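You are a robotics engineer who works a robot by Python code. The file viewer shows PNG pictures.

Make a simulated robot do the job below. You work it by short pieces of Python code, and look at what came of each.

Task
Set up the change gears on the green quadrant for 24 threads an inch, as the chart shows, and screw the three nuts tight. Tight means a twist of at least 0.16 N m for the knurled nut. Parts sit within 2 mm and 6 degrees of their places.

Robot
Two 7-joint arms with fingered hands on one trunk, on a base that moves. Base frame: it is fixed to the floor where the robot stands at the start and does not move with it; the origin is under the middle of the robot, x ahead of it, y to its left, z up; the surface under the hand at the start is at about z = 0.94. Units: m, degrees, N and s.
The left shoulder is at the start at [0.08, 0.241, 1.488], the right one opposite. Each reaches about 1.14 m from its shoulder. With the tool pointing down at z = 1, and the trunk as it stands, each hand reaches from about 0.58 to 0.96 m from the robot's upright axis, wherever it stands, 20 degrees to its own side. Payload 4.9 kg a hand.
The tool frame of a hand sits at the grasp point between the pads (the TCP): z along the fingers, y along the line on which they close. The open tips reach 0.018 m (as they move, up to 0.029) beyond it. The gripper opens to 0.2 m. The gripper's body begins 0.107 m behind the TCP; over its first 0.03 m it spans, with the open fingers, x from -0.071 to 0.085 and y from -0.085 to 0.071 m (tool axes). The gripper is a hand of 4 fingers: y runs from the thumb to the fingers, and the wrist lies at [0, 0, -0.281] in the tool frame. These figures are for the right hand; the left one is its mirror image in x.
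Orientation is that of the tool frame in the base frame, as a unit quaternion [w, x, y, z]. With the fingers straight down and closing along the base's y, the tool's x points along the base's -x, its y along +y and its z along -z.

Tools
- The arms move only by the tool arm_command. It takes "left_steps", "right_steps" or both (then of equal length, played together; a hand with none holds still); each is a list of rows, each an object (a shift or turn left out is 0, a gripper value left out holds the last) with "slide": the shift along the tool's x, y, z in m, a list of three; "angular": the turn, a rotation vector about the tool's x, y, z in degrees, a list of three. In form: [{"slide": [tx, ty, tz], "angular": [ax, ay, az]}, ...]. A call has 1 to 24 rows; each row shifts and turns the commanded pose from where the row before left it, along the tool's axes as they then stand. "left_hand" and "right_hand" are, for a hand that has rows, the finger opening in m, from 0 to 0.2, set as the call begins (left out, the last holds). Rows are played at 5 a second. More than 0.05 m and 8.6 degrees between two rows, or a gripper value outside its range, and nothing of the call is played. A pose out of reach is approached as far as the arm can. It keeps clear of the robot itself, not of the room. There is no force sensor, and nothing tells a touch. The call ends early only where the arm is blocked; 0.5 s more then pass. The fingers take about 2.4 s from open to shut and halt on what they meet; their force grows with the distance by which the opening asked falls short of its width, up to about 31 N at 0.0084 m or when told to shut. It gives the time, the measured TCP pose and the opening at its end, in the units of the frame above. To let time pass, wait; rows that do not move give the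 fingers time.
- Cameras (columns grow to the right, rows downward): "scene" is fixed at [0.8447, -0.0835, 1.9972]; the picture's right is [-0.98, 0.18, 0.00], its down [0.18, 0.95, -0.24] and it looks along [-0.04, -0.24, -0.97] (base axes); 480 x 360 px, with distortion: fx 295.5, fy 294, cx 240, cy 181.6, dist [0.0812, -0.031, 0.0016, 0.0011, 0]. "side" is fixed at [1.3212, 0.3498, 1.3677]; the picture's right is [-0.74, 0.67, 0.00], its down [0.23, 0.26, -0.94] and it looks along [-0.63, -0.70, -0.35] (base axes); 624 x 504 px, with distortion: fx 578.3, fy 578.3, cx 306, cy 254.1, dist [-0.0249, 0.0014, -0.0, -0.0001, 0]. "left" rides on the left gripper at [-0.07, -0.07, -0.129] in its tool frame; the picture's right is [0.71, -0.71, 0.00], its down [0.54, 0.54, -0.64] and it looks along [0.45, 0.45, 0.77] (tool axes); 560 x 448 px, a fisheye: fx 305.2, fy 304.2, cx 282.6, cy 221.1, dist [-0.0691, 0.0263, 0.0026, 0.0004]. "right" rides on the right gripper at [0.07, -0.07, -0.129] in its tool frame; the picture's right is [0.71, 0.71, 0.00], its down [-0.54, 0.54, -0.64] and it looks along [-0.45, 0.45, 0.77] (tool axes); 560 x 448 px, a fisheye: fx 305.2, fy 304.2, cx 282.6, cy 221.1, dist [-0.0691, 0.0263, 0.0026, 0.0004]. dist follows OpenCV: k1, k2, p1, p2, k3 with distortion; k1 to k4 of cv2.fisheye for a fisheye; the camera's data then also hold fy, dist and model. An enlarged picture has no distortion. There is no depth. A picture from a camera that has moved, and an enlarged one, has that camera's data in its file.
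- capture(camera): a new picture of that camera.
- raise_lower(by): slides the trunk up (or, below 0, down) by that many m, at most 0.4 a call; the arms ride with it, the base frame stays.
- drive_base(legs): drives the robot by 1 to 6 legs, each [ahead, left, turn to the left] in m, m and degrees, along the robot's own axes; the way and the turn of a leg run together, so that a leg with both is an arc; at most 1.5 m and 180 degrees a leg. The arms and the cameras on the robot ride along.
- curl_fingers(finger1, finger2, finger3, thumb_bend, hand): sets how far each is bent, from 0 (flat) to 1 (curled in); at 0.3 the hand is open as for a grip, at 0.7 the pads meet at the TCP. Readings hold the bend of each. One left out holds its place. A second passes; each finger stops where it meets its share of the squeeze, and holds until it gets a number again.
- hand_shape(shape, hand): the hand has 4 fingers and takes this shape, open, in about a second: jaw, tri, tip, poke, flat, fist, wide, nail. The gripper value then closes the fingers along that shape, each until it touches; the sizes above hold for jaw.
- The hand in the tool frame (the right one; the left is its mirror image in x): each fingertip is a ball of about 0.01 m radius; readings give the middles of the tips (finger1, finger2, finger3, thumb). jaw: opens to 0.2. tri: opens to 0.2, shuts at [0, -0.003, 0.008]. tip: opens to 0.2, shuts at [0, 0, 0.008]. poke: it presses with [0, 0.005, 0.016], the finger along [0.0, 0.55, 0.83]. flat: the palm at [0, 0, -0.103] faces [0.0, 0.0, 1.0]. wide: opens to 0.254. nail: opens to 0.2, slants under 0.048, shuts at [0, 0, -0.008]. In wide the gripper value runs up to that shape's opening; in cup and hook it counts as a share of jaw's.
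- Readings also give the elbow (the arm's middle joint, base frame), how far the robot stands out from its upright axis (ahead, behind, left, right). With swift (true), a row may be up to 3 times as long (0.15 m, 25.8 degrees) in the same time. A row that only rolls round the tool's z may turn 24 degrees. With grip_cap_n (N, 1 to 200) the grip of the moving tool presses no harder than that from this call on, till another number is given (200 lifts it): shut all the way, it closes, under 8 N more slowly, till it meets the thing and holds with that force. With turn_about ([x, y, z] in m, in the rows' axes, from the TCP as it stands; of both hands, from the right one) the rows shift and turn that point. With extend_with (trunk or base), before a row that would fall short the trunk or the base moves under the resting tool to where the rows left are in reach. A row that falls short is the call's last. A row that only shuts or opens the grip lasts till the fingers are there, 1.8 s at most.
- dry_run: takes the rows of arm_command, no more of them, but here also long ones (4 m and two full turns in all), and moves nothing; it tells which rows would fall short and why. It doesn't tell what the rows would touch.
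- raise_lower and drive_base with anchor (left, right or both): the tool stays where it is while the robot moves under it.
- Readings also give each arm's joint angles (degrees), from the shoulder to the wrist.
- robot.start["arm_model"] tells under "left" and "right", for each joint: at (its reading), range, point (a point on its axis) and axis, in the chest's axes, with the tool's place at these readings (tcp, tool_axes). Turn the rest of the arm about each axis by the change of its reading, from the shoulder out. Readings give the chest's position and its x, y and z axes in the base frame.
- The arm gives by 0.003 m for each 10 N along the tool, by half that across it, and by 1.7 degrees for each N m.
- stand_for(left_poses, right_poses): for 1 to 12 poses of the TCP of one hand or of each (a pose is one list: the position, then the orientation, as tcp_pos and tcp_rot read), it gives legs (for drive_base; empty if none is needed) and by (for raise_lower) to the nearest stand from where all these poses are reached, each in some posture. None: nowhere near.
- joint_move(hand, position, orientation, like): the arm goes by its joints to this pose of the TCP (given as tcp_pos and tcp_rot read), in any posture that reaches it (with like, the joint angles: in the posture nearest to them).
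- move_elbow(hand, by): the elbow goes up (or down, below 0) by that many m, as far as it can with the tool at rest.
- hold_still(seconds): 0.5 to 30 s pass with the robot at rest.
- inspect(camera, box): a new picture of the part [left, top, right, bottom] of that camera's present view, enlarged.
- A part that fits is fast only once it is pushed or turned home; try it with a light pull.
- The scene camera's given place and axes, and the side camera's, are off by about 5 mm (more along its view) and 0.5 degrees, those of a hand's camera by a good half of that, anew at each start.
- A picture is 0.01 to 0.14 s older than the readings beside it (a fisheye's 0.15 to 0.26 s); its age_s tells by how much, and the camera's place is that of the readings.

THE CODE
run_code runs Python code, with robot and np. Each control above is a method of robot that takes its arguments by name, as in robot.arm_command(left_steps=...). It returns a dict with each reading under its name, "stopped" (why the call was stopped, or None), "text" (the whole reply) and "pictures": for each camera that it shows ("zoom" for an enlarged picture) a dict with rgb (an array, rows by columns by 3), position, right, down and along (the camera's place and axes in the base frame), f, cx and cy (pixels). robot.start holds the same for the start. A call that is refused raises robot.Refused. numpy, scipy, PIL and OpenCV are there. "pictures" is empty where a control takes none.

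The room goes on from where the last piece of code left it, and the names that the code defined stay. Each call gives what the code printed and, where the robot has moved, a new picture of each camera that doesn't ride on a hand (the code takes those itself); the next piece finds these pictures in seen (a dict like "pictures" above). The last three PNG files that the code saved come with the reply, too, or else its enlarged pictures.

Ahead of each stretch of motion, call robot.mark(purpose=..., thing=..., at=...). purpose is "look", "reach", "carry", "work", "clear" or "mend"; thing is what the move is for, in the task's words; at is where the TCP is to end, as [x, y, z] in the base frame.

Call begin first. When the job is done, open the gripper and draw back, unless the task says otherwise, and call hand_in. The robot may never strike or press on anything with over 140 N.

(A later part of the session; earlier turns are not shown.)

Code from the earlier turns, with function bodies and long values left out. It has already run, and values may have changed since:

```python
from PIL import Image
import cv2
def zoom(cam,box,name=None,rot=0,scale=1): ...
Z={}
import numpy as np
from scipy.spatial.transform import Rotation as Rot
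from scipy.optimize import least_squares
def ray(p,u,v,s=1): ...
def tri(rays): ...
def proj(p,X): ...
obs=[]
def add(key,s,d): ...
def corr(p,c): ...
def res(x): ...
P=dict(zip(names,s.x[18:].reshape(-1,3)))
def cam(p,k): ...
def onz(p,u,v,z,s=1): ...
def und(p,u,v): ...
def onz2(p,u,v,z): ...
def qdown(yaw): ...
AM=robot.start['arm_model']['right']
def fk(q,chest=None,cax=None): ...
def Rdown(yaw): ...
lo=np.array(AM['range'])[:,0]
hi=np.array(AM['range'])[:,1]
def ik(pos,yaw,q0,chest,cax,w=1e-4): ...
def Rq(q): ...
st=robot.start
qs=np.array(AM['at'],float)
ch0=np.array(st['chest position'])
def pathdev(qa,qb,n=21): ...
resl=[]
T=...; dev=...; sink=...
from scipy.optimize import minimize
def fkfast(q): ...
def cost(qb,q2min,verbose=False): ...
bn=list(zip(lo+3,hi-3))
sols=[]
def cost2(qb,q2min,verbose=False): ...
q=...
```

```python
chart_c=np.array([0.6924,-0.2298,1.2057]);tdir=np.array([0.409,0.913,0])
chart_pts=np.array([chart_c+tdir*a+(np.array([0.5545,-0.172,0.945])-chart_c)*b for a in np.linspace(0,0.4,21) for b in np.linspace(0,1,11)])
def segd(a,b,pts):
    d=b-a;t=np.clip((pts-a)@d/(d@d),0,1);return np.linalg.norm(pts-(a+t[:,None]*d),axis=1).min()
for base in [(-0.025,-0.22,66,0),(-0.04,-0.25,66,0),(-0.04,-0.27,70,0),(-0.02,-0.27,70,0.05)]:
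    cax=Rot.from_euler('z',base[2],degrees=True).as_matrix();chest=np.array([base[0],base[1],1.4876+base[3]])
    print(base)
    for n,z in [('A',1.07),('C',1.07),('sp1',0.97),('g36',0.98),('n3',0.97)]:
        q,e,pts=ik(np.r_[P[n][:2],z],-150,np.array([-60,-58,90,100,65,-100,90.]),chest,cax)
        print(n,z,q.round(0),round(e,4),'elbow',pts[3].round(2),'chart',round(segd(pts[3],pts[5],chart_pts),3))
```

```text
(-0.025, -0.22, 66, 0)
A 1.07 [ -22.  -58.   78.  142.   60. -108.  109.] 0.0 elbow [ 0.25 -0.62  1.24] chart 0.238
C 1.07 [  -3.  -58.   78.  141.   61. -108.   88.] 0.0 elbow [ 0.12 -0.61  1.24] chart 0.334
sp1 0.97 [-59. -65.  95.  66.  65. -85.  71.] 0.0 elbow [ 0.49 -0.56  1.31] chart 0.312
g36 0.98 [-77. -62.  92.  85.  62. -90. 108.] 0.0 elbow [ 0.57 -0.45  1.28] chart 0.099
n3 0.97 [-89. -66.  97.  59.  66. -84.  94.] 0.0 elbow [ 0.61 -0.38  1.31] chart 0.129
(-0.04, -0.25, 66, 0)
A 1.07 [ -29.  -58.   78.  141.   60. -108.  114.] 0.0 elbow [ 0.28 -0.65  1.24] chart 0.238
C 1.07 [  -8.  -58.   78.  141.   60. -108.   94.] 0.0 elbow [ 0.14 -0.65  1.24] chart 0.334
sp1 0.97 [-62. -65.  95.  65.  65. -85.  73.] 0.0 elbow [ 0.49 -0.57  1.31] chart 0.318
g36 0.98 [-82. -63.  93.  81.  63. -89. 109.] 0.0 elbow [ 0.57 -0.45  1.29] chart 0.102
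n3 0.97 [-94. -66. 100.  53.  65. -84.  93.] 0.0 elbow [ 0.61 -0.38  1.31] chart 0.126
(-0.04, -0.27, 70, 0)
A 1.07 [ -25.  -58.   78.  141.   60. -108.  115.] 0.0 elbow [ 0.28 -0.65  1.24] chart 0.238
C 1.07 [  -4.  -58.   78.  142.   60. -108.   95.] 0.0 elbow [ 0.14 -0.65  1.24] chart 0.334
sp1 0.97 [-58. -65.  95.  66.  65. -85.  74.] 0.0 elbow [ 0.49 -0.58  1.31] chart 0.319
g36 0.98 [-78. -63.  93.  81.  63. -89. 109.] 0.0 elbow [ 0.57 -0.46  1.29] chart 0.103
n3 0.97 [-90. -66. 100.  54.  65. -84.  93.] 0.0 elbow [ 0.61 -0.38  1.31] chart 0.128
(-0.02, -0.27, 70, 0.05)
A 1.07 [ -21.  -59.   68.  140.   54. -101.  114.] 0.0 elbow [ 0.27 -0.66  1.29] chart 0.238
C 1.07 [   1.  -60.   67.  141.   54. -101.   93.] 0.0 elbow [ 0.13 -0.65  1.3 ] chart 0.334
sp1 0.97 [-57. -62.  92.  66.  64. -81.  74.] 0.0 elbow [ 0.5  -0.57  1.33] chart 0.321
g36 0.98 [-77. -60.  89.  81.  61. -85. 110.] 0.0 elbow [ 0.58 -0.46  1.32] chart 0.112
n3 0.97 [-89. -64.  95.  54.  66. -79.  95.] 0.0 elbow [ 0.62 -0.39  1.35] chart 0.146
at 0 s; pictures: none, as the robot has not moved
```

```python
last=robot.start
def pose(r=None):
    r=r or last
    return np.array(r['right_tcp_pos']),Rq(r['right_tcp_rot'])
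def yawof(R):
    M=R@Rdown(0).T;return np.degrees(np.arctan2(M[1,0]-M[0,1],M[0,0]+M[1,1]))
def tilt(R): return np.degrees(R[:2,2])
YAW=[0.0]
def curyaw():
    y=yawof(pose()[1]);return y+360*round((YAW[0]-y)/360)
def show(r):
    p,R=pose(r)
    print('t',r['time'],'pos',p,'yaw %.2f'%yawof(R),'tilt',tilt(R).round(2),'w',r['right_width'],'q',r['right_joint angles'],'elbow',r['right_elbow'],'stopped',r['stopped'])
def rows_from(poses,p,R):
    rows=[]
    for p2,R2 in poses:
        rows.append({'slide':[float(x) for x in R.T@(p2-p)],'angular':[float(x) for x in np.degrees(Rot.from_matrix(R.T@R2).as_rotvec())]});p,R=p2,R2
    return rows
def plan(wps,yaw=None,vmax=0.042,wmax=8.0,rad=0.03,nmin=1,level=True,yawspan=(0,1),slow_end=True):
    p,R=pose();y0=curyaw();y1=y0 if yaw is None else yaw
    W=[p]+[np.array(w,float) for w in wps];pts=[W[0]]
    for i in range(1,len(W)-1):
        a,b,c=W[i-1:i+2];la,lc=np.linalg.norm(a-b),np.linalg.norm(c-b)
        ra=min(rad,la*0.5);rc=min(rad,lc*0.5)
        s,e=b+(a-b)*ra/la,b+(c-b)*rc/lc
        pts+=[(1-t)**2*s+2*t*(1-t)*b+t*t*e for t in np.linspace(0,1,9)]
    pts.append(W[-1]);pts=np.array(pts)
    L=np.r_[0,np.cumsum(np.linalg.norm(np.diff(pts,axis=0),axis=1))]+np.arange(len(pts))*1e-9
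    Rt0=Rdown(y0).T@R;e0=Rot.from_matrix(Rt0).as_rotvec()
    for n in range(nmin,60):
        w=np.ones(n)
        if n>=4: w[0]=0.45;w[-1]=0.35 if slow_end else 0.6
        if n>=6: w[1]=0.8;w[-2]=0.7
        s=np.cumsum(w)/w.sum()
        ys=np.clip((s-yawspan[0])/(yawspan[1]-yawspan[0]),0,1)
        if L[-1]*w.max()/w.sum()<=vmax and abs(y1-y0)*np.diff(np.r_[0,ys]).max()<=wmax: break
    out=[]
    for si,yi in zip(s,ys):
        pi=np.array([np.interp(si*L[-1],L,pts[:,k]) for k in range(3)])
        out.append((pi,Rdown(y0+(y1-y0)*yi)@Rot.from_rotvec(e0*((1-si) if level else 1)).as_matrix()))
    return rows_from(out,p,R),y1
def go(wps,yaw=None,hand=None,cap=None,swift=False,**kw):
    global last
    rows,y1=plan(wps,yaw,**kw)
    for i in range(0,len(rows),24):
        a=dict(right_steps=rows[i:i+24])
        if hand is not None and i==0: a['right_hand']=hand
        if cap is not None: a['grip_cap_n']=cap
        if swift: a['swift']=True
        last=robot.arm_command(**a)
        if last['stopped']: break
    YAW[0]=y1;print(len(rows),'rows',end=' ');show(last);return last
robot.mark(purpose='reach',thing='keyed bush',at=[0.56,-0.585,1.13])
r=go([(0.56,-0.585,1.13)],yaw=-45,hand=0.06)
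print(r['text'])
r=robot.capture(camera='right');Image.fromarray(r['pictures']['right']['rgb']).resize((1120,896)).save('c3.png')
```

```text
8 rows t 2.9 pos [ 0.5599 -0.5872  1.1299] yaw -44.82 tilt [-0.21  0.09] w 0.0591 q [-97.1, -59.5, 108.1, 105.0, 62.7, -112.8, -33.8] elbow [0.1684, -0.623, 1.2712] stopped None
time: 2.9
left_tcp_pos: [0.4951, -0.0556, 1.2864]
left_tcp_rot: [-0.001, -0.001, 1.0, 0.001]
left_width: 0.1998
left_shape: jaw
left_bend: [0.3, 0.3, 0.3, 0.3]
left_fingertips: [[-0.1099, -0.0003, 0.0082], [-0.0006, 0.1104, 0.008], [0.1098, -0.0004, 0.0079], [0.0, -0.1101, 0.0076]]
left_joint angles: [21.2, 99.1, -85.0, 118.8, -79.7, 90.0, 8.1]
left_elbow: [0.5074, 0.3617, 1.5631]
right_tcp_pos: [0.5599, -0.5872, 1.1299]
right_tcp_rot: [-0.002, 0.381, 0.924, 0.0]
right_width: 0.0591
right_shape: jaw
right_bend: [0.61, 0.61, 0.61, 0.58]
right_fingertips: [[0.0333, 0.0, 0.0054], [0.0003, 0.0345, 0.0066], [-0.0335, 0.0002, 0.0056], [-0.0001, -0.039, 0.0067]]
right_joint angles: [-97.1, -59.5, 108.1, 105.0, 62.7, -112.8, -33.8]
right_elbow: [0.1684, -0.623, 1.2712]
right joints allow a turn about the tool's z of: [200.0, -140.0]
trunk travel left (down, up): [-0.506, 0.334]
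robot x, y, heading: [0.0044, 0.0019, 0.1]
stands out: [0.633, 0.3, 0.422, 0.711]
chest position: [0.0054, -0.0025, 1.4875]
chest axes: [[1.0, 0.0, -0.004], [0.0, 1.0, 0.0021], [0.004, -0.0021, 1.0]]
at 3 s; pictures: scene, side, c3.png
```

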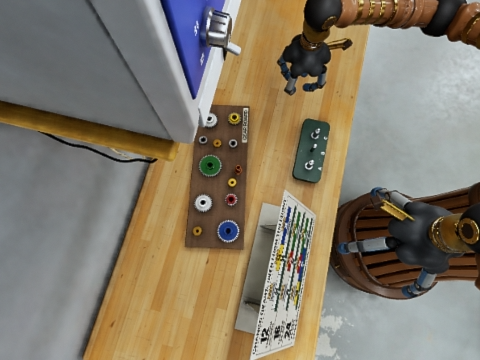

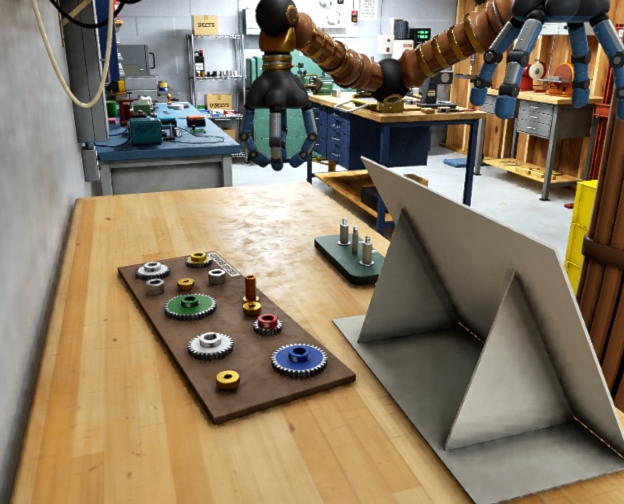

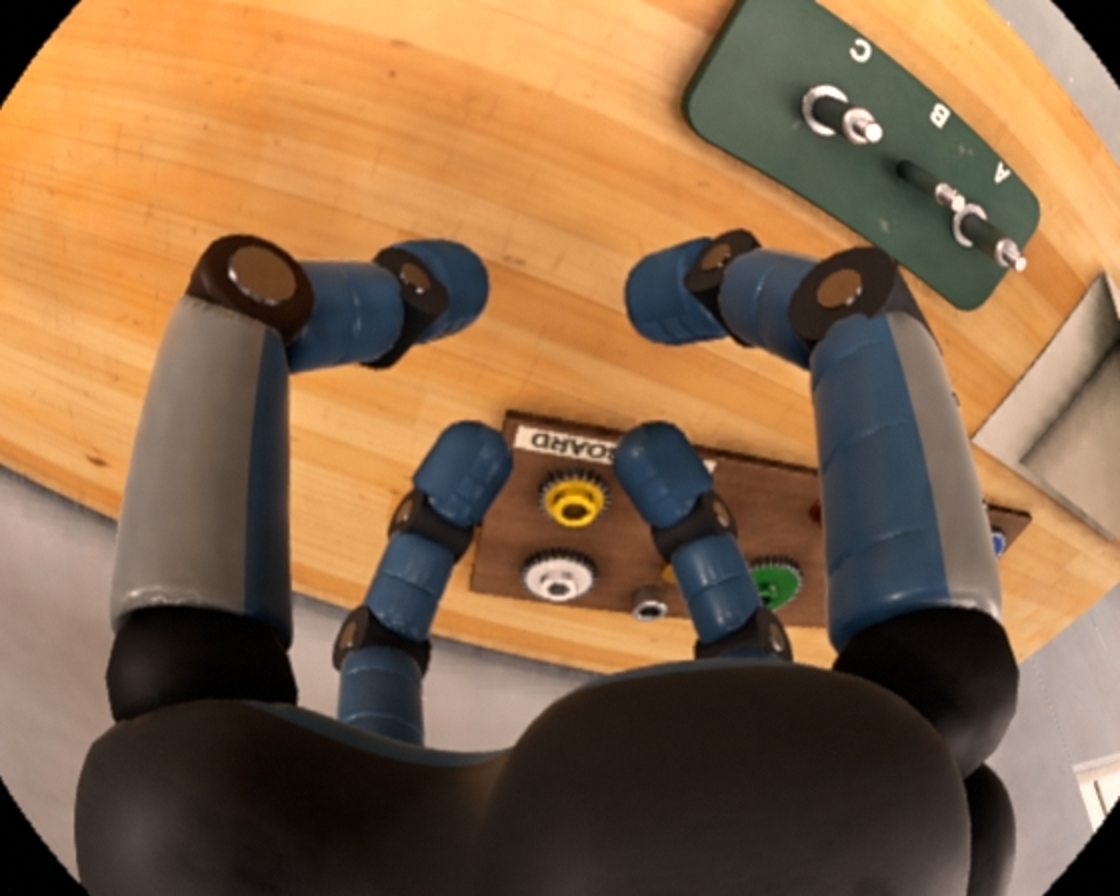

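```python
Z['s_h1']=zoom('side',[228,85,332,180],'c1.png',0,2)
Z['r1_quad']=zoom('right',[385,25,525,150],'c2.png',0,2)
Z['r1_b']=zoom('right',[250,205,410,325],'c3.png',0,2)
r=robot.capture(camera='right');print(r['text'])
```

```text
taken
at 3 s; pictures: c1.png, c2.png, c3.png
```

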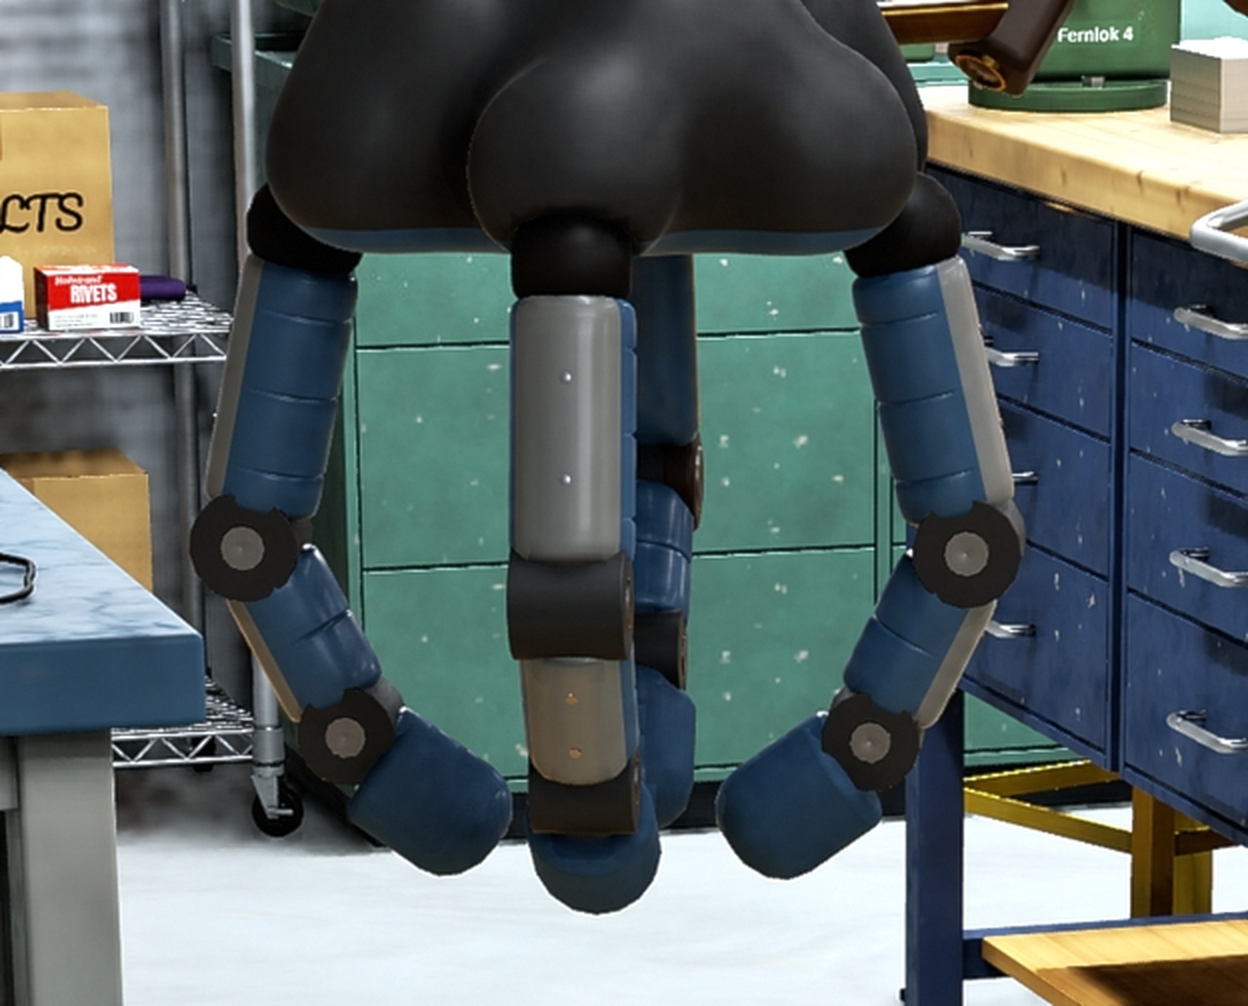

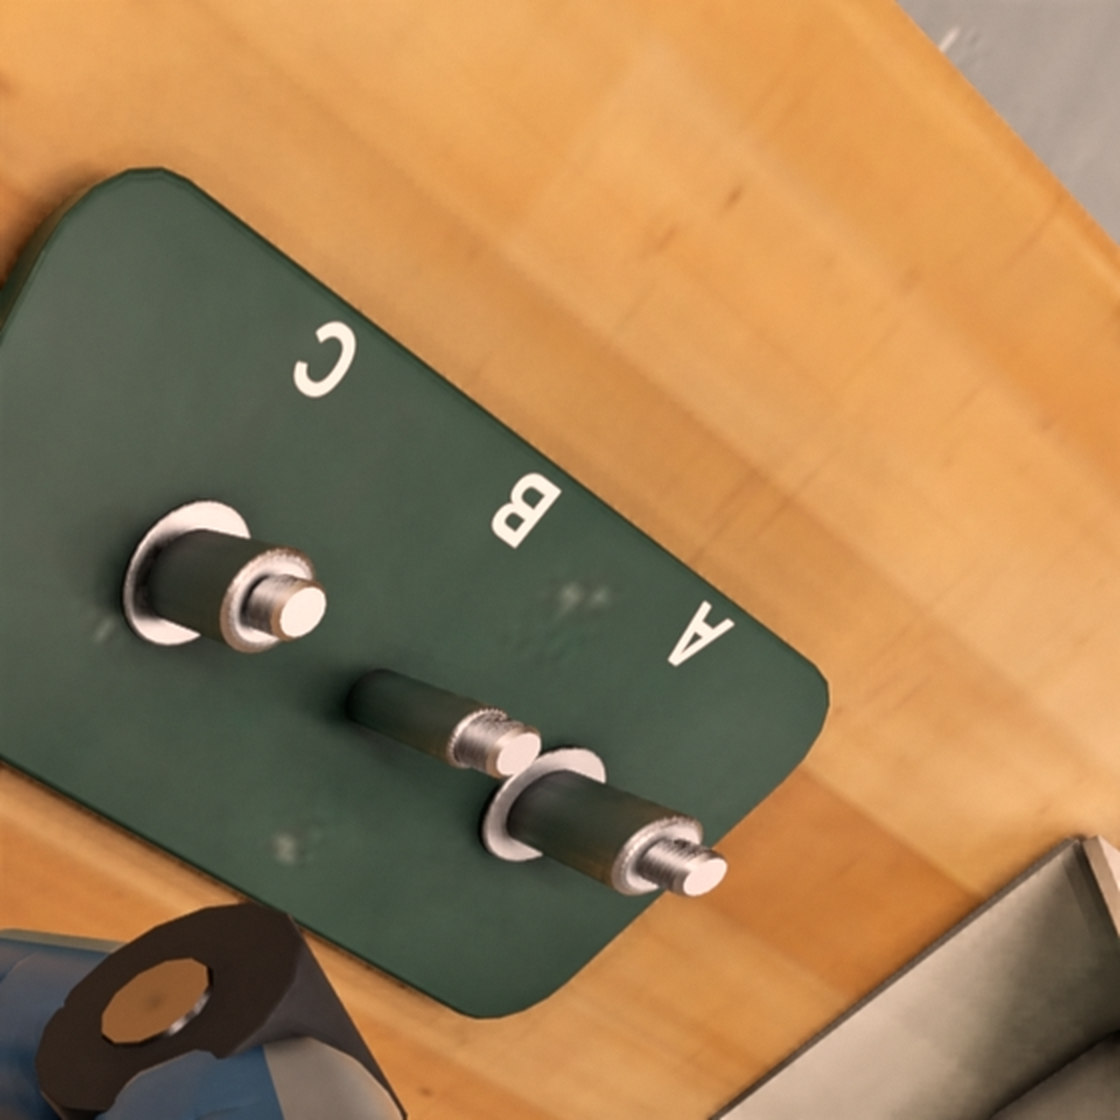

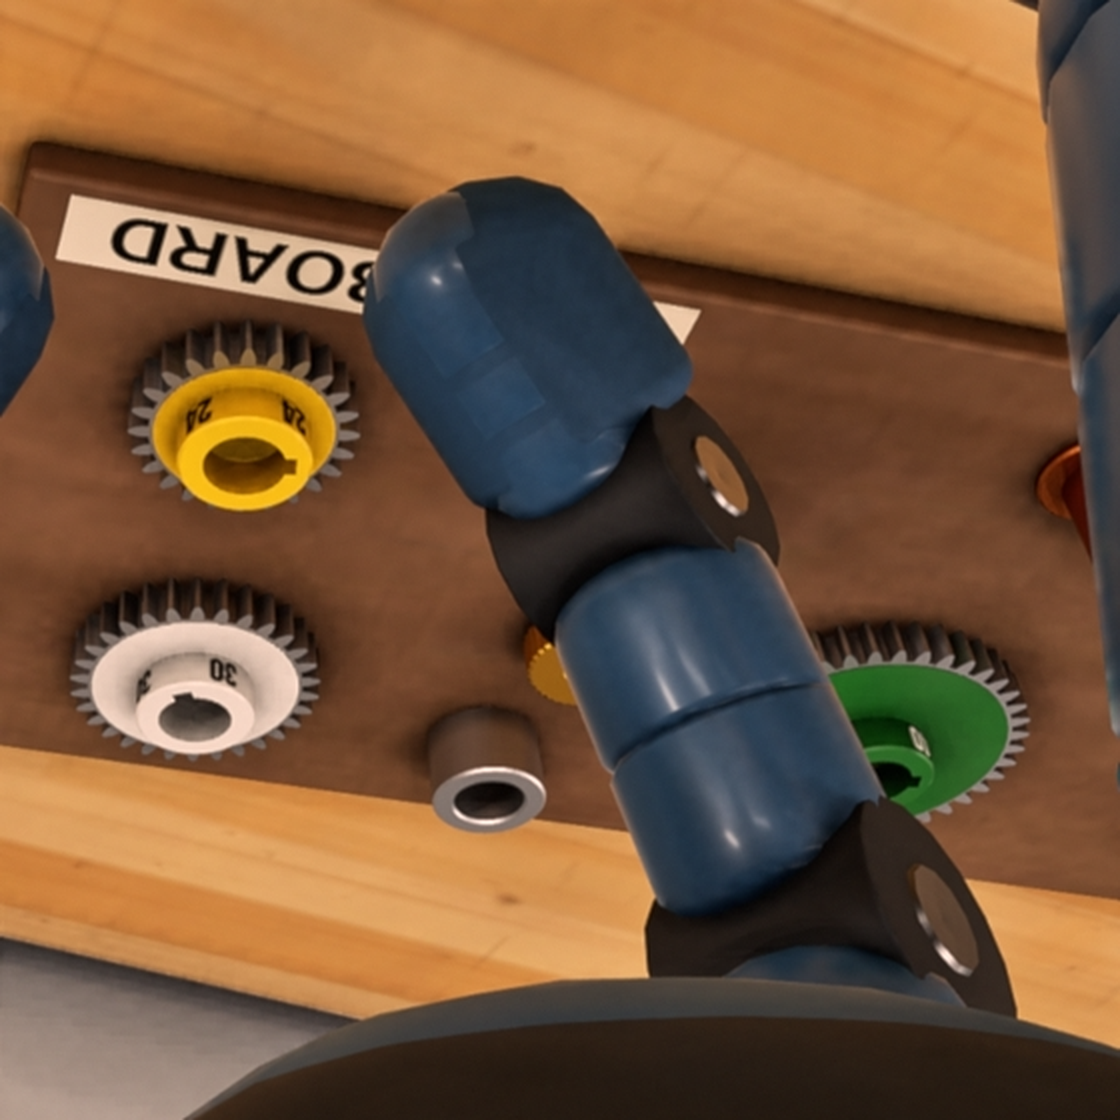

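```python
print(r.keys())
last=robot.hold_still(seconds=0.5)
print(last['right_fingertips'],last['right_bend'],last['right_width']);show(last)
def toolpts(r,pts):
    p,R=pose(r);return np.array(pts)@R.T+p
def overlay(p,curves,name,scale=2,crop=None):
    im=cv2.resize(np.ascontiguousarray(p['rgb']),None,fx=scale,fy=scale,interpolation=cv2.INTER_CUBIC)
    for c in curves:
        col=(0,255,0)
        if isinstance(c,tuple): c,col=c
        uv=(proj(p,c)+0.5)*scale-0.5
        for u,v in uv:
            if abs(u)<5000 and abs(v)<5000: cv2.circle(im,(int(round(u*8)),int(round(v*8))),8,col,-1,cv2.LINE_AA,3)
    if crop: im=im[crop[1]:crop[3],crop[0]:crop[2]]
    if name: Image.fromarray(im).save(name)
    return im
def ball(p,c,r,n=40):
    d=c-p['position'];d/=np.linalg.norm(d);a=np.cross(d,[0.1,0.2,1]);a/=np.linalg.norm(a);b=np.cross(d,a)
    t=np.linspace(0,2*np.pi,n,endpoint=False);return c+r*(np.outer(np.cos(t),a)+np.outer(np.sin(t),b))
ps=cam(zoom('side',[228,85,332,180]),'s')
T=toolpts(last,last['right_fingertips'])
overlay(ps,[ball(ps,c,0.01) for c in T],'c1.png')
pr=cam(zoom('right',[170,100,390,300]),'r')
overlay(pr,[ball(pr,c,0.01) for c in T],'c2.png');
```

```text
dict_keys(['stopped', 'text', 'taken', 'pictures'])
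[[0.0402, -0.0003, 0.0087], [-0.0001, 0.0398, 0.0081], [-0.0399, 0.0002, 0.0073], [0.0, -0.0402, 0.0079]] [0.58, 0.58, 0.58, 0.58] 0.0611
t 3.4 pos [ 0.5599 -0.5868  1.1301] yaw -44.82 tilt [-0.21  0.09] w 0.0611 q [-97.1, -59.5, 108.1, 105.0, 62.8, -112.8, -33.7] elbow [0.1684, -0.623, 1.2712] stopped None
at 3 s; pictures: scene, side, c1.png, c2.png
```

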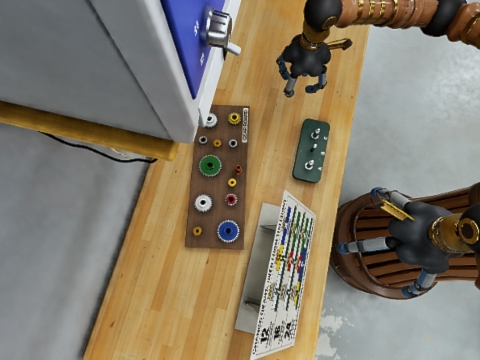

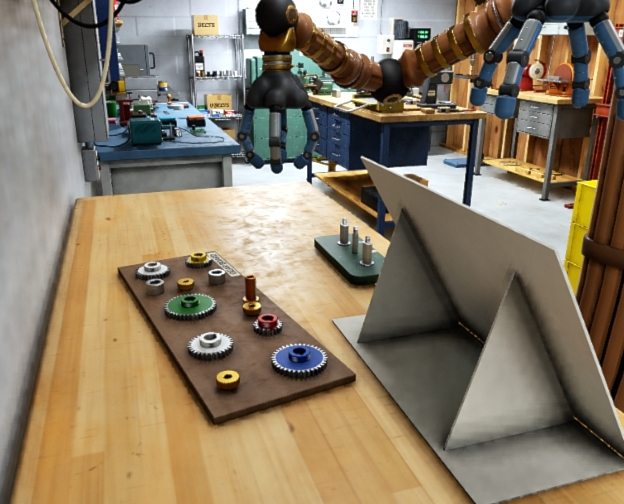

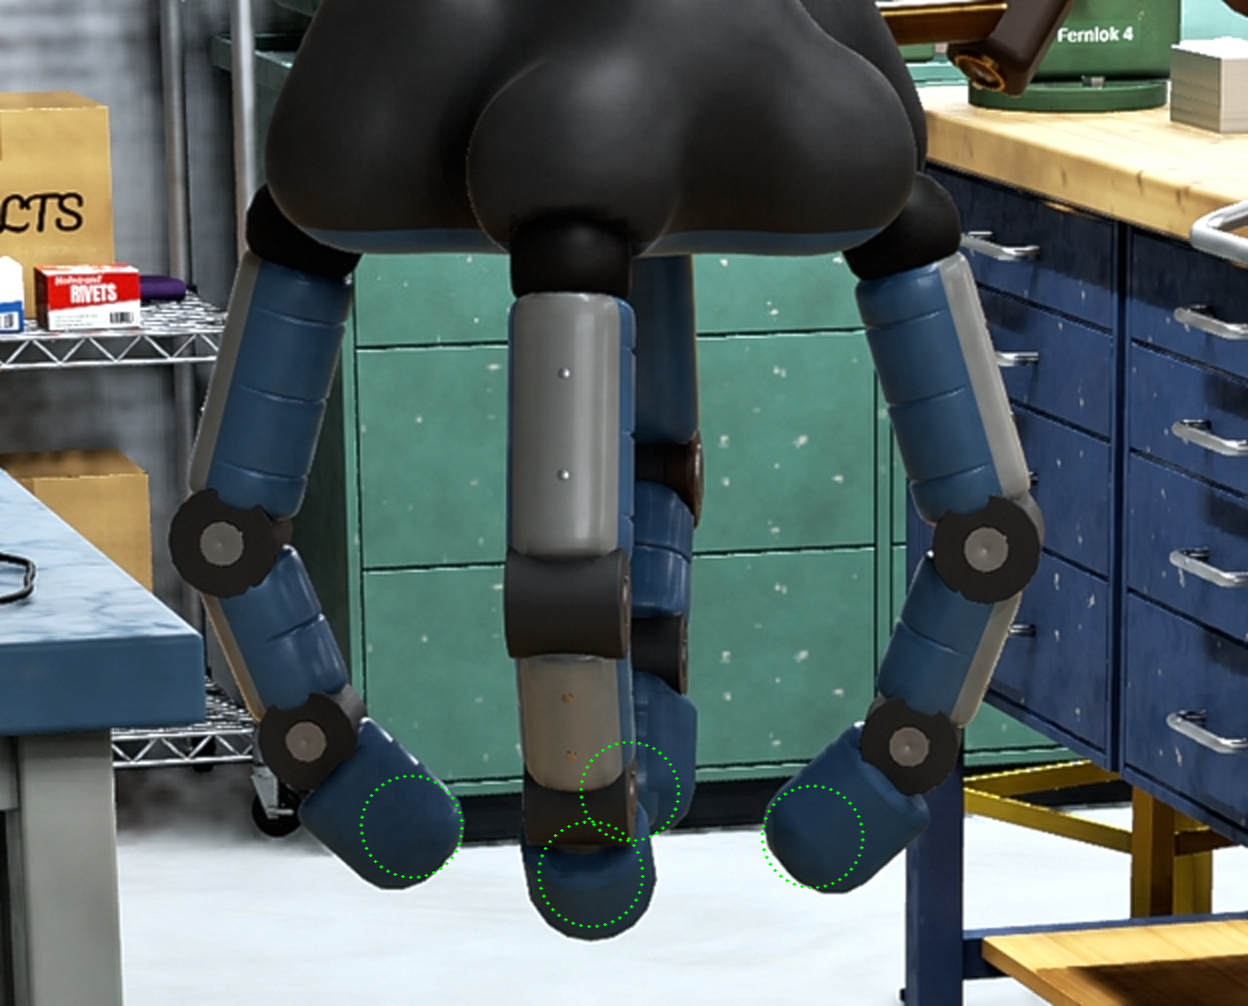

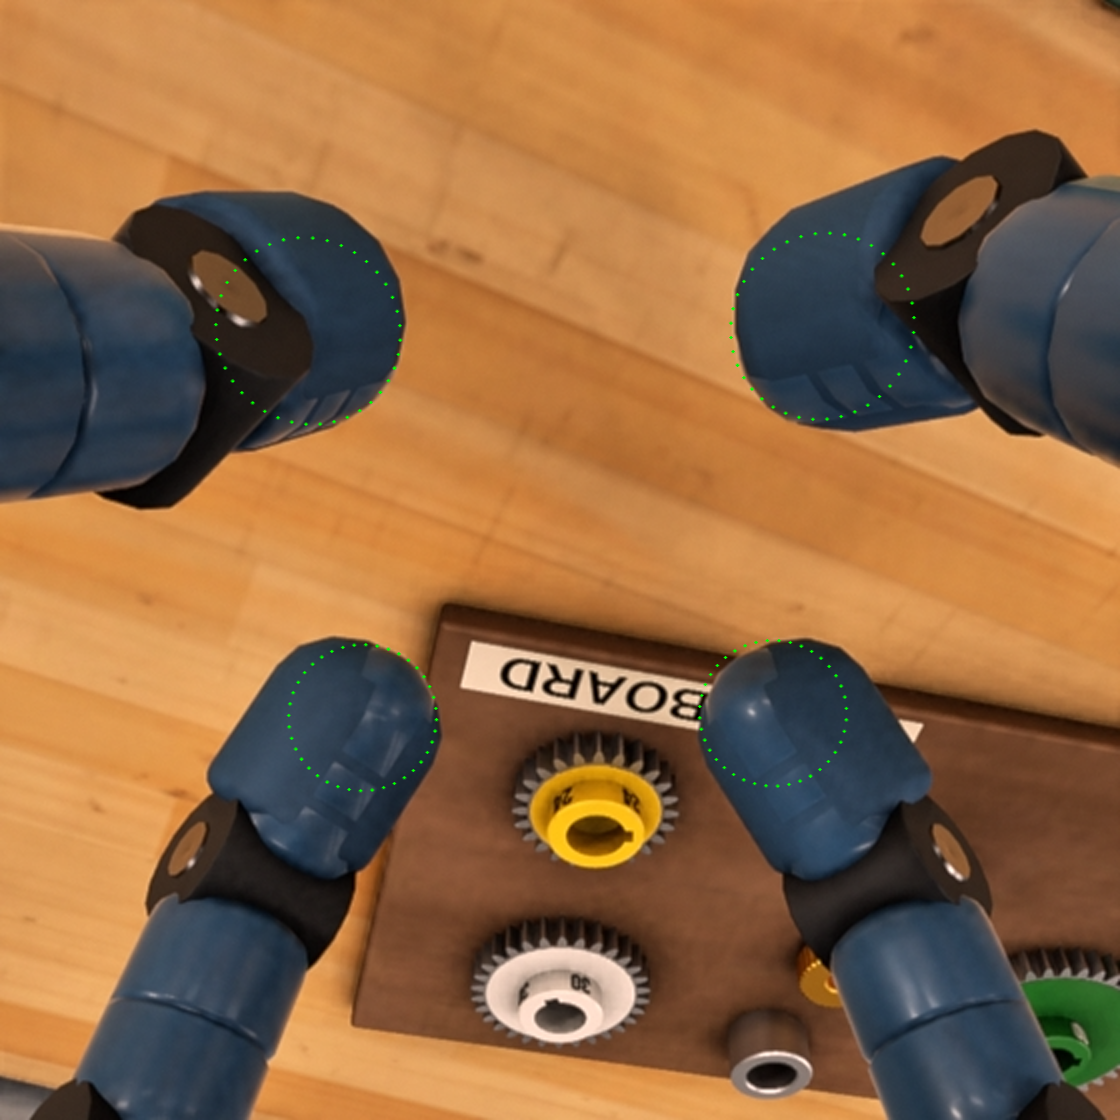

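```python
add('r1_quad',2,dict(C=(303,611),B=(518,753),A=(704,874)))
add('r1_b',2,dict(g24=(243,465),g30a=(194,718),sp1=(489,799)))
th=np.radians(68);d=np.array([-0.035-0.0044,-0.25-0.0019])
tw=(th/2)/np.sin(th/2)*np.array([[np.cos(th/2),np.sin(th/2)],[-np.sin(th/2),np.cos(th/2)]])@d
print(tw)
robot.mark(purpose='reach',thing='keyed bush',at=[0.56,-0.587,1.13])
last=robot.drive_base(legs=[[float(tw[0]),float(tw[1]),68]],anchor='right')
print(last['text'])
```

```text
[-0.1841 -0.1982]
time: 13.9
left_tcp_pos: [0.1781, 0.2046, 1.287]
left_tcp_rot: [-0.001, -0.587, 0.81, 0.0]
left_width: 0.1998
left_shape: jaw
left_bend: [0.3, 0.3, 0.3, 0.3]
left_fingertips: [[-0.1099, -0.0003, 0.0082], [-0.0006, 0.1104, 0.008], [0.1098, -0.0004, 0.0079], [0.0, -0.1101, 0.0076]]
left_joint angles: [21.1, 98.9, -85.3, 118.2, -79.9, 90.0, 7.6]
left_elbow: [-0.2138, 0.3487, 1.5615]
right_tcp_pos: [0.5898, -0.5394, 1.1321]
right_tcp_rot: [-0.002, 0.353, 0.936, -0.003]
right_width: 0.0611
right_shape: jaw
right_bend: [0.58, 0.58, 0.58, 0.58]
right_fingertips: [[0.0402, -0.0003, 0.0087], [-0.0001, 0.0398, 0.0081], [-0.0399, 0.0002, 0.0073], [0.0, -0.0402, 0.0079]]
right_joint angles: [-11.0, -57.3, 99.9, 124.6, 66.2, -115.5, -29.6]
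right_elbow: [0.217, -0.6315, 1.2535]
trunk travel left (down, up): [-0.507, 0.333]
robot x, y, heading: [-0.0311, -0.2447, 71.7]
stands out: [0.615, 0.377, 0.422, 0.767]
chest position: [-0.0276, -0.246, 1.4879]
chest axes: [[0.3133, 0.9497, -0.0014], [-0.9497, 0.3133, 0.0016], [0.002, 0.0008, 1.0]]
at 14 s; pictures: scene, side
```

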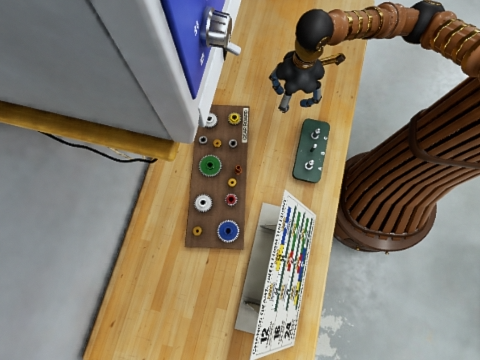

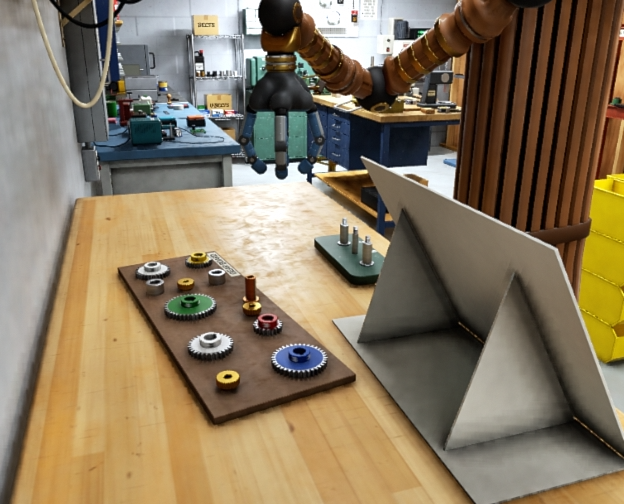

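```python
YAW[0]=curyaw()
from scipy.ndimage import map_coordinates, gaussian_filter
def circ(c,r,n=72,a0=0,a1=360,R=None):
    t=np.radians(np.linspace(a0,a1,n,endpoint=(a1-a0)<360));L=r*np.stack([np.cos(t),np.sin(t),0*t],1)
    return np.array(c)+(L if R is None else L@R.T)
def backz(p,uv,z):
    uv=np.atleast_2d(uv)
    d=p['along']+np.outer((uv[:,0]-p['cx'])/p['f'],p['right'])+np.outer((uv[:,1]-p['cy'])/p['f'],p['down'])
    return p['position']+d*((z-p['position'][2])/d[:,2])[:,None]
def samp(img,uv): return np.stack([map_coordinates(img[...,k],[uv[...,1],uv[...,0]],order=1,mode='nearest') for k in range(img.shape[2])],-1)
def fitc(p,c,r,w=0.0012,pol=0,arcs=((0,360),),fixr=False,n=120,it=3,thr=3):
    img=gaussian_filter(p['rgb'].astype(float),(0.8,0.8,0));c=np.array(c,float)
    H,W=img.shape[:2]
    t=np.concatenate([np.radians(np.arange(a,b,360/n)) for a,b in arcs]);e=np.stack([np.cos(t),np.sin(t),0*t],1)
    for k in range(it):
        ww=w if k==0 else max(w*0.6**k,0.0005)
        ds=np.linspace(-ww,ww,41)
        X=c+e[:,None,:]*(r+ds)[None,:,None];uv=proj(p,X.reshape(-1,3)).reshape(len(t),-1,2)
        I=samp(img,uv);G=np.gradient(I,axis=1)/np.linalg.norm(uv[:,1]-uv[:,0],axis=1)[:,None,None]
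        g=np.linalg.norm(G,axis=2)/1.73 if pol==0 else pol*G.mean(2)
        j=g[:,1:-1].argmax(1)+1;ii=np.arange(len(t));gm=g[ii,j]
        den=g[ii,j-1]-2*gm+g[ii,j+1];off=np.where(den<0,0.5*(g[ii,j-1]-g[ii,j+1])/np.minimum(den,-1e-9),0).clip(-1,1)
        ok=(gm>thr)&(j>1)&(j<39)&(uv[:,20,0]>2)&(uv[:,20,0]<W-3)&(uv[:,20,1]>2)&(uv[:,20,1]<H-3)
        E=(c+e*(r+ds[j]+off*(ds[1]-ds[0]))[:,None])[ok]
        f=lambda x:(np.linalg.norm(E[:,:2]-x[:2],axis=1)-(r if fixr else x[2]))*1000
        s=least_squares(f,np.r_[c[:2],r],loss='cauchy',f_scale=0.1,x_scale=0.001)
        c=np.r_[s.x[:2],c[2]];r=r if fixr else s.x[2]
    return dict(c=c,r=r,E=E,mad=float(np.median(abs(f(s.x)))),n=len(E),uv=proj(p,c)[0])
CAMK={'side':'s','scene':'t','right':'r'}
FULL={'side':(624,504),'scene':(480,360),'right':(560,448)}
def rawpix(camname,X):
    p=robot.capture(camera=camname)['pictures'][camname];p=cam(p,CAMK[camname])
    X=np.atleast_2d(X)-p['position'];Y=np.stack([X@p['right'],X@p['down'],X@p['along']],1)
    K=np.array([[p['f'],0,p['cx']],[0,p.get('fy',p['f']),p['cy']],[0,0,1]])
    if camname=='right': return cv2.fisheye.projectPoints(Y[None],np.zeros(3),np.zeros(3),K,np.array(p['dist'],float))[0][0]
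    return cv2.projectPoints(Y,np.zeros(3),np.zeros(3),K,np.array(p['dist'],float))[0][:,0]
def look(camname,X,half):
    # zoom around 3D point X, half size in m
    X=np.array(X,float)
    uv=rawpix(camname,np.array([X]+[X+half*np.array(d) for d in [(1,0,0),(0,1,0),(0,0,1)]]))
    h=max(np.sqrt((np.linalg.norm(uv[1:]-uv[0],axis=1)**2).sum()/2),{'side':42,'scene':30,'right':44}[camname]);W,H=FULL[camname]
    u,v=uv[0];u=np.clip(u,h,W-h);v=np.clip(v,h,H-h)
    raw=zoom(camname,[max(0,u-h),max(0,v-h),min(W,u+h),min(H,v+h)])
    p=cam(raw,CAMK[camname]);p['raw']=raw;p['k']=CAMK[camname];p['t']=last['time'];return p
def mosaic(ims,name,cols=3,size=560):
    ims=[cv2.resize(i,(size,int(size*i.shape[0]/i.shape[1])),interpolation=cv2.INTER_AREA) for i in ims]
    h=max(i.shape[0] for i in ims);rows=(len(ims)+cols-1)//cols
    M=np.zeros((h*rows,size*min(cols,len(ims)),3),np.uint8)
    for k,i in enumerate(ims): M[(k//cols)*h:(k//cols)*h+i.shape[0],(k%cols)*size:(k%cols+1)*size]=i
    Image.fromarray(M).save(name)
def cropat(p,im,X,half,scale=2):
    uv=(proj(p,X)[0]+0.5)*scale;h=int(half*p['f']*scale/((np.array(X)-p['position'])@p['along']))
    M=np.float32([[1,0,h-uv[0]],[0,1,h-uv[1]]]).round();return cv2.warpAffine(im,M,(2*h,2*h))
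r=robot.capture(camera='right');Image.fromarray(r['pictures']['right']['rgb']).resize((1120,896)).save('c3.png')
ims=[]
for n in 'ABC':
    p=look('right',P[n],0.02);Z['r2_'+n]=p
    f=fitc(p,P[n],0.0037,w=0.002,pol=-1);print(n,f['c']-P[n],f['r'],f['mad'],f['n'])
    ims.append(cropat(p,overlay(p,[circ(P[n],0.0037,24),(f['E'],(255,0,0))],None,4),P[n],0.015,4))
mosaic(ims,'c1.png')
ps=look('side',pose()[0],0.07);T=toolpts(last,last['right_fingertips'])
overlay(ps,[ball(ps,c,0.01) for c in T],'c2.png');
```

```text
A [-0.0007  0.0001  0.    ] 0.003981728486717534 0.058789244929175095 115
B [-0.0009  0.0002  0.    ] 0.003985244084950623 0.024046360767079195 120
C [-0.001   0.0001  0.    ] 0.003987582546244539 0.020463804254110003 120
at 14 s; pictures: c3.png, c1.png, c2.png
```

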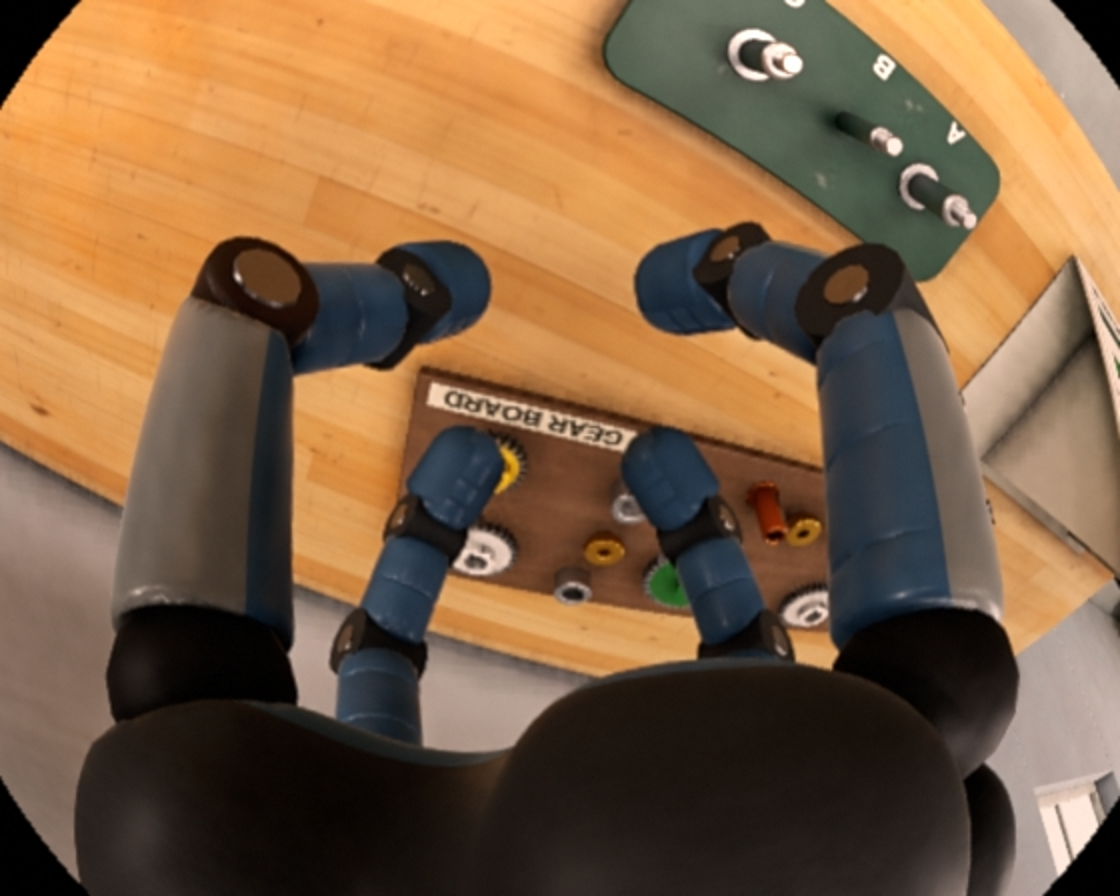

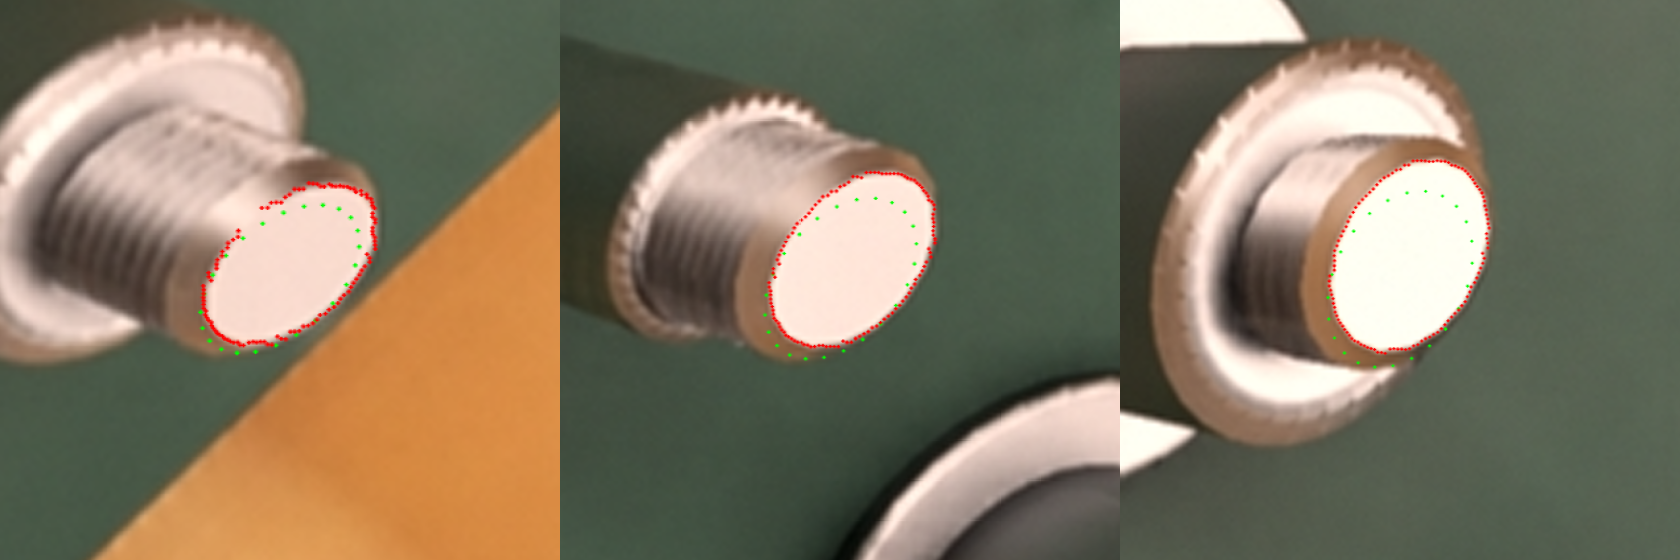

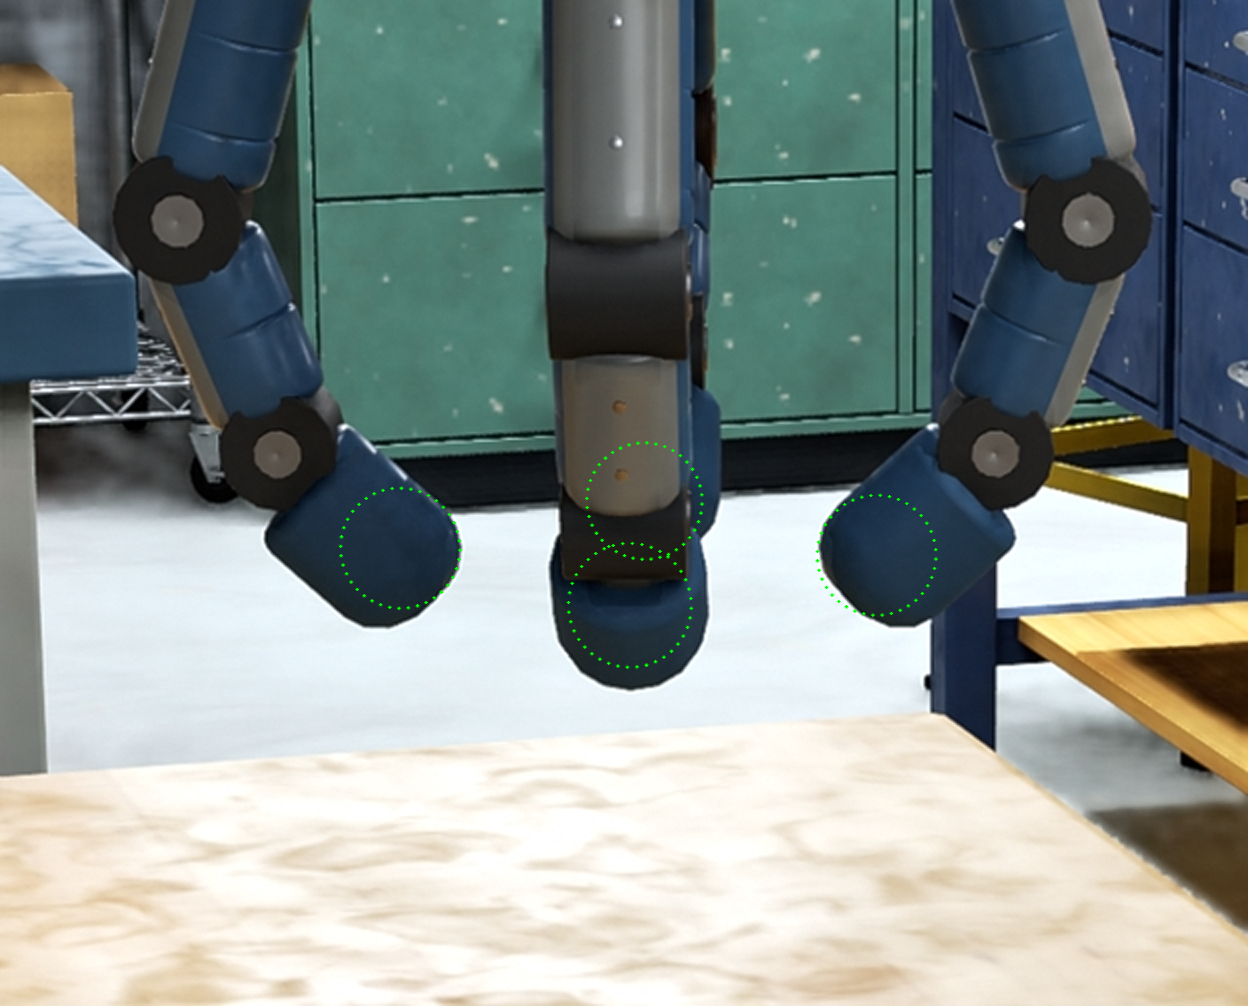

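```python
FEAT=lambda n:(0.004,-1) if n in 'ABC' else (0.0092,1) if n[0]=='g' else (0.0092,1) if n[:2]=='sp' else (0.0047,1) if n[0]=='n' else (0.0063,1)
OB=[]
def pid(k): return {'s':'s','t':'t'}.get(k[0]) or k.split('_')[0]
for n,k,u,v in obs:
    p=cam(Z[k],k[0]);c=backz(p,[u,v],P[n][2])[0];r0,pol=FEAT(n)
    f=fitc(p,c,r0,w=0.0012,pol=pol)
    good=f['mad']<0.12 and np.linalg.norm(f['uv']-[u,v])<1.5
    print(n,k,round(f['r']*1000,2),round(f['mad'],3),f['n'],(f['uv']-[u,v]).round(2),good)
    OB.append(dict(n=n,raw=Z[k],k=k[0],pid=pid(k),uv=f['uv'] if good else np.array([u,v]),sd=0.3 if good else 0.6))
def observe(n,camname='right',c=None,w=0.002,half=0.02,keep=True,**kw):
    c=P[n] if c is None else c
    p=look(camname,c,half);r0,pol=FEAT(n);f=fitc(p,c,r0,w=w,pol=pol,**kw)
    print(n,camname,'d',((f['c']-c)*1000).round(2),'r',round(f['r']*1000,2),'mad',round(f['mad'],3),f['n'])
    if keep and f['mad']<0.12: OB.append(dict(n=n,raw=p['raw'],k=p['k'],pid=p['k'] if p['k']!='r' else 'r%.1f'%last['time'],uv=f['uv'],sd=0.3))
    return cropat(p,overlay(p,[circ(c,r0,24),(f['E'],(255,0,0))],None,3),c,half,3)
ims=[observe(n) for n in ['A','B','C','n1','n2','sp1','bush']]
mosaic(ims[3:],'c1.png',4,400)
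```

```text
C s_quad 3.94 0.155 101 [ 0.42 -0.22] False
B s_quad 3.95 0.135 106 [ 0.35 -0.08] False
A s_quad 3.92 0.137 86 [0.37 0.26] False
C r_quad 4.0 0.048 112 [-0.36 -0.  ] True
B r_quad 3.99 0.068 105 [ 0.01 -0.06] True
A r_quad 4.0 0.081 110 [0.21 0.1 ] True
C t_quad 3.99 0.108 119 [ 0.22 -0.84] True
B t_quad 3.95 0.126 111 [0.36 0.  ] False
A t_quad 3.95 0.093 114 [-0.09 -0.29] True
g24 t_b1 9.12 0.105 113 [ 0.02 -0.25] True
sp1 t_b1 9.3 0.131 115 [-0.02  0.64] False
n1 t_b1 5.42 0.124 114 [-0.17 -0.03] False
sp2 t_b1 9.37 0.138 109 [-0.17 -0.33] False
g40 t_b2 9.2 0.111 111 [-0.54 -1.01] True
bush t_b2 6.9 0.122 105 [-0.34 -0.49] False
n2 t_b2 5.7 0.106 117 [ 0.12 -0.48] True
g20 t_b2 9.19 0.093 112 [0.25 0.15] True
g30b t_b2 9.14 0.112 120 [ 0.21 -0.13] True
n3 t_b3 5.45 0.118 105 [ 0.2  -0.21] True
g36 t_b3 9.2 0.108 114 [-0.3   0.16] True
g30b t_b3 9.13 0.086 118 [-0.31 -0.44] True
g20 t_b3 9.18 0.091 113 [-0.33 -0.57] True
g24 s_b1 9.15 0.114 104 [-0.58 -0.2 ] True
g30a s_b1 9.19 0.091 100 [-0.25  0.07] True
sp1 s_b1 9.02 0.155 108 [-0.05  0.63] False
n1 s_b1 5.27 0.159 80 [1.42 0.71] False
sp2 s_b1 9.84 0.116 99 [-0.41  0.15] True
g40 s_b1 9.21 0.064 108 [-0.73 -0.23] True
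sp2 s_b2 9.74 0.129 92 [-0.3 -0.2] False
bush s_b2 6.93 0.138 112 [-0.9  -0.28] False
n2 s_b2 5.15 0.153 94 [-0.34  1.51] False
g20 s_b2 9.13 0.086 109 [-0.35  0.45] True
g36 s_b2 9.17 0.069 113 [ 0.14 -0.07] True
n3 s_b2 5.81 0.083 91 [-0.34  0.09] True
g30b s_b2 9.16 0.127 115 [-0.25  0.76] False
g24 r_b 9.07 0.149 109 [-0.7   1.08] False
g30a r_b 9.0 0.136 102 [-0.06  0.61] False
n1 r_b 4.96 0.195 92 [-0.06  0.91] False
sp2 r_b 8.99 0.146 88 [-0.54  0.48] False
g40 r_b 8.94 0.148 100 [-0.23  0.4 ] False
bush r_b 5.71 0.171 82 [-0.15  0.4 ] False
n2 r_b 5.09 0.16 63 [-0.16  0.57] False
g20 r_b 8.89 0.181 85 [0.09 0.83] False
g30b r_b 8.88 0.123 80 [0.21 0.12] False
n3 r_b 4.93 0.139 66 [-0.29 -0.17] False
C r1_quad 4.01 0.069 120 [-0.2   0.38] True
B r1_quad 4.01 0.14 111 [0.09 0.53] False
A r1_quad 4.03 0.125 114 [0.16 1.31] False
g24 r1_b 9.16 0.095 116 [0.6  0.36] True
g30a r1_b 9.11 0.103 111 [0.18 0.91] True
sp1 r1_b 9.0 0.153 113 [-0.03  0.51] False
A right d [-0.73  0.12  0.  ] r 3.98 mad 0.056 115
B right d [-0.88  0.19  0.  ] r 3.99 mad 0.025 120
C right d [-0.99  0.14  0.  ] r 3.99 mad 0.022 120
n1 right d [-2.21  0.14  0.  ] r 5.19 mad 0.075 119
n2 right d [-2.19 -0.83  0.  ] r 5.17 mad 0.091 116
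sp1 right d [-2.71  0.19  0.  ] r 9.1 mad 0.09 120
bush right d [-1.99 -0.56  0.  ] r 6.19 mad 0.073 109
at 14 s; pictures: c1.png
```

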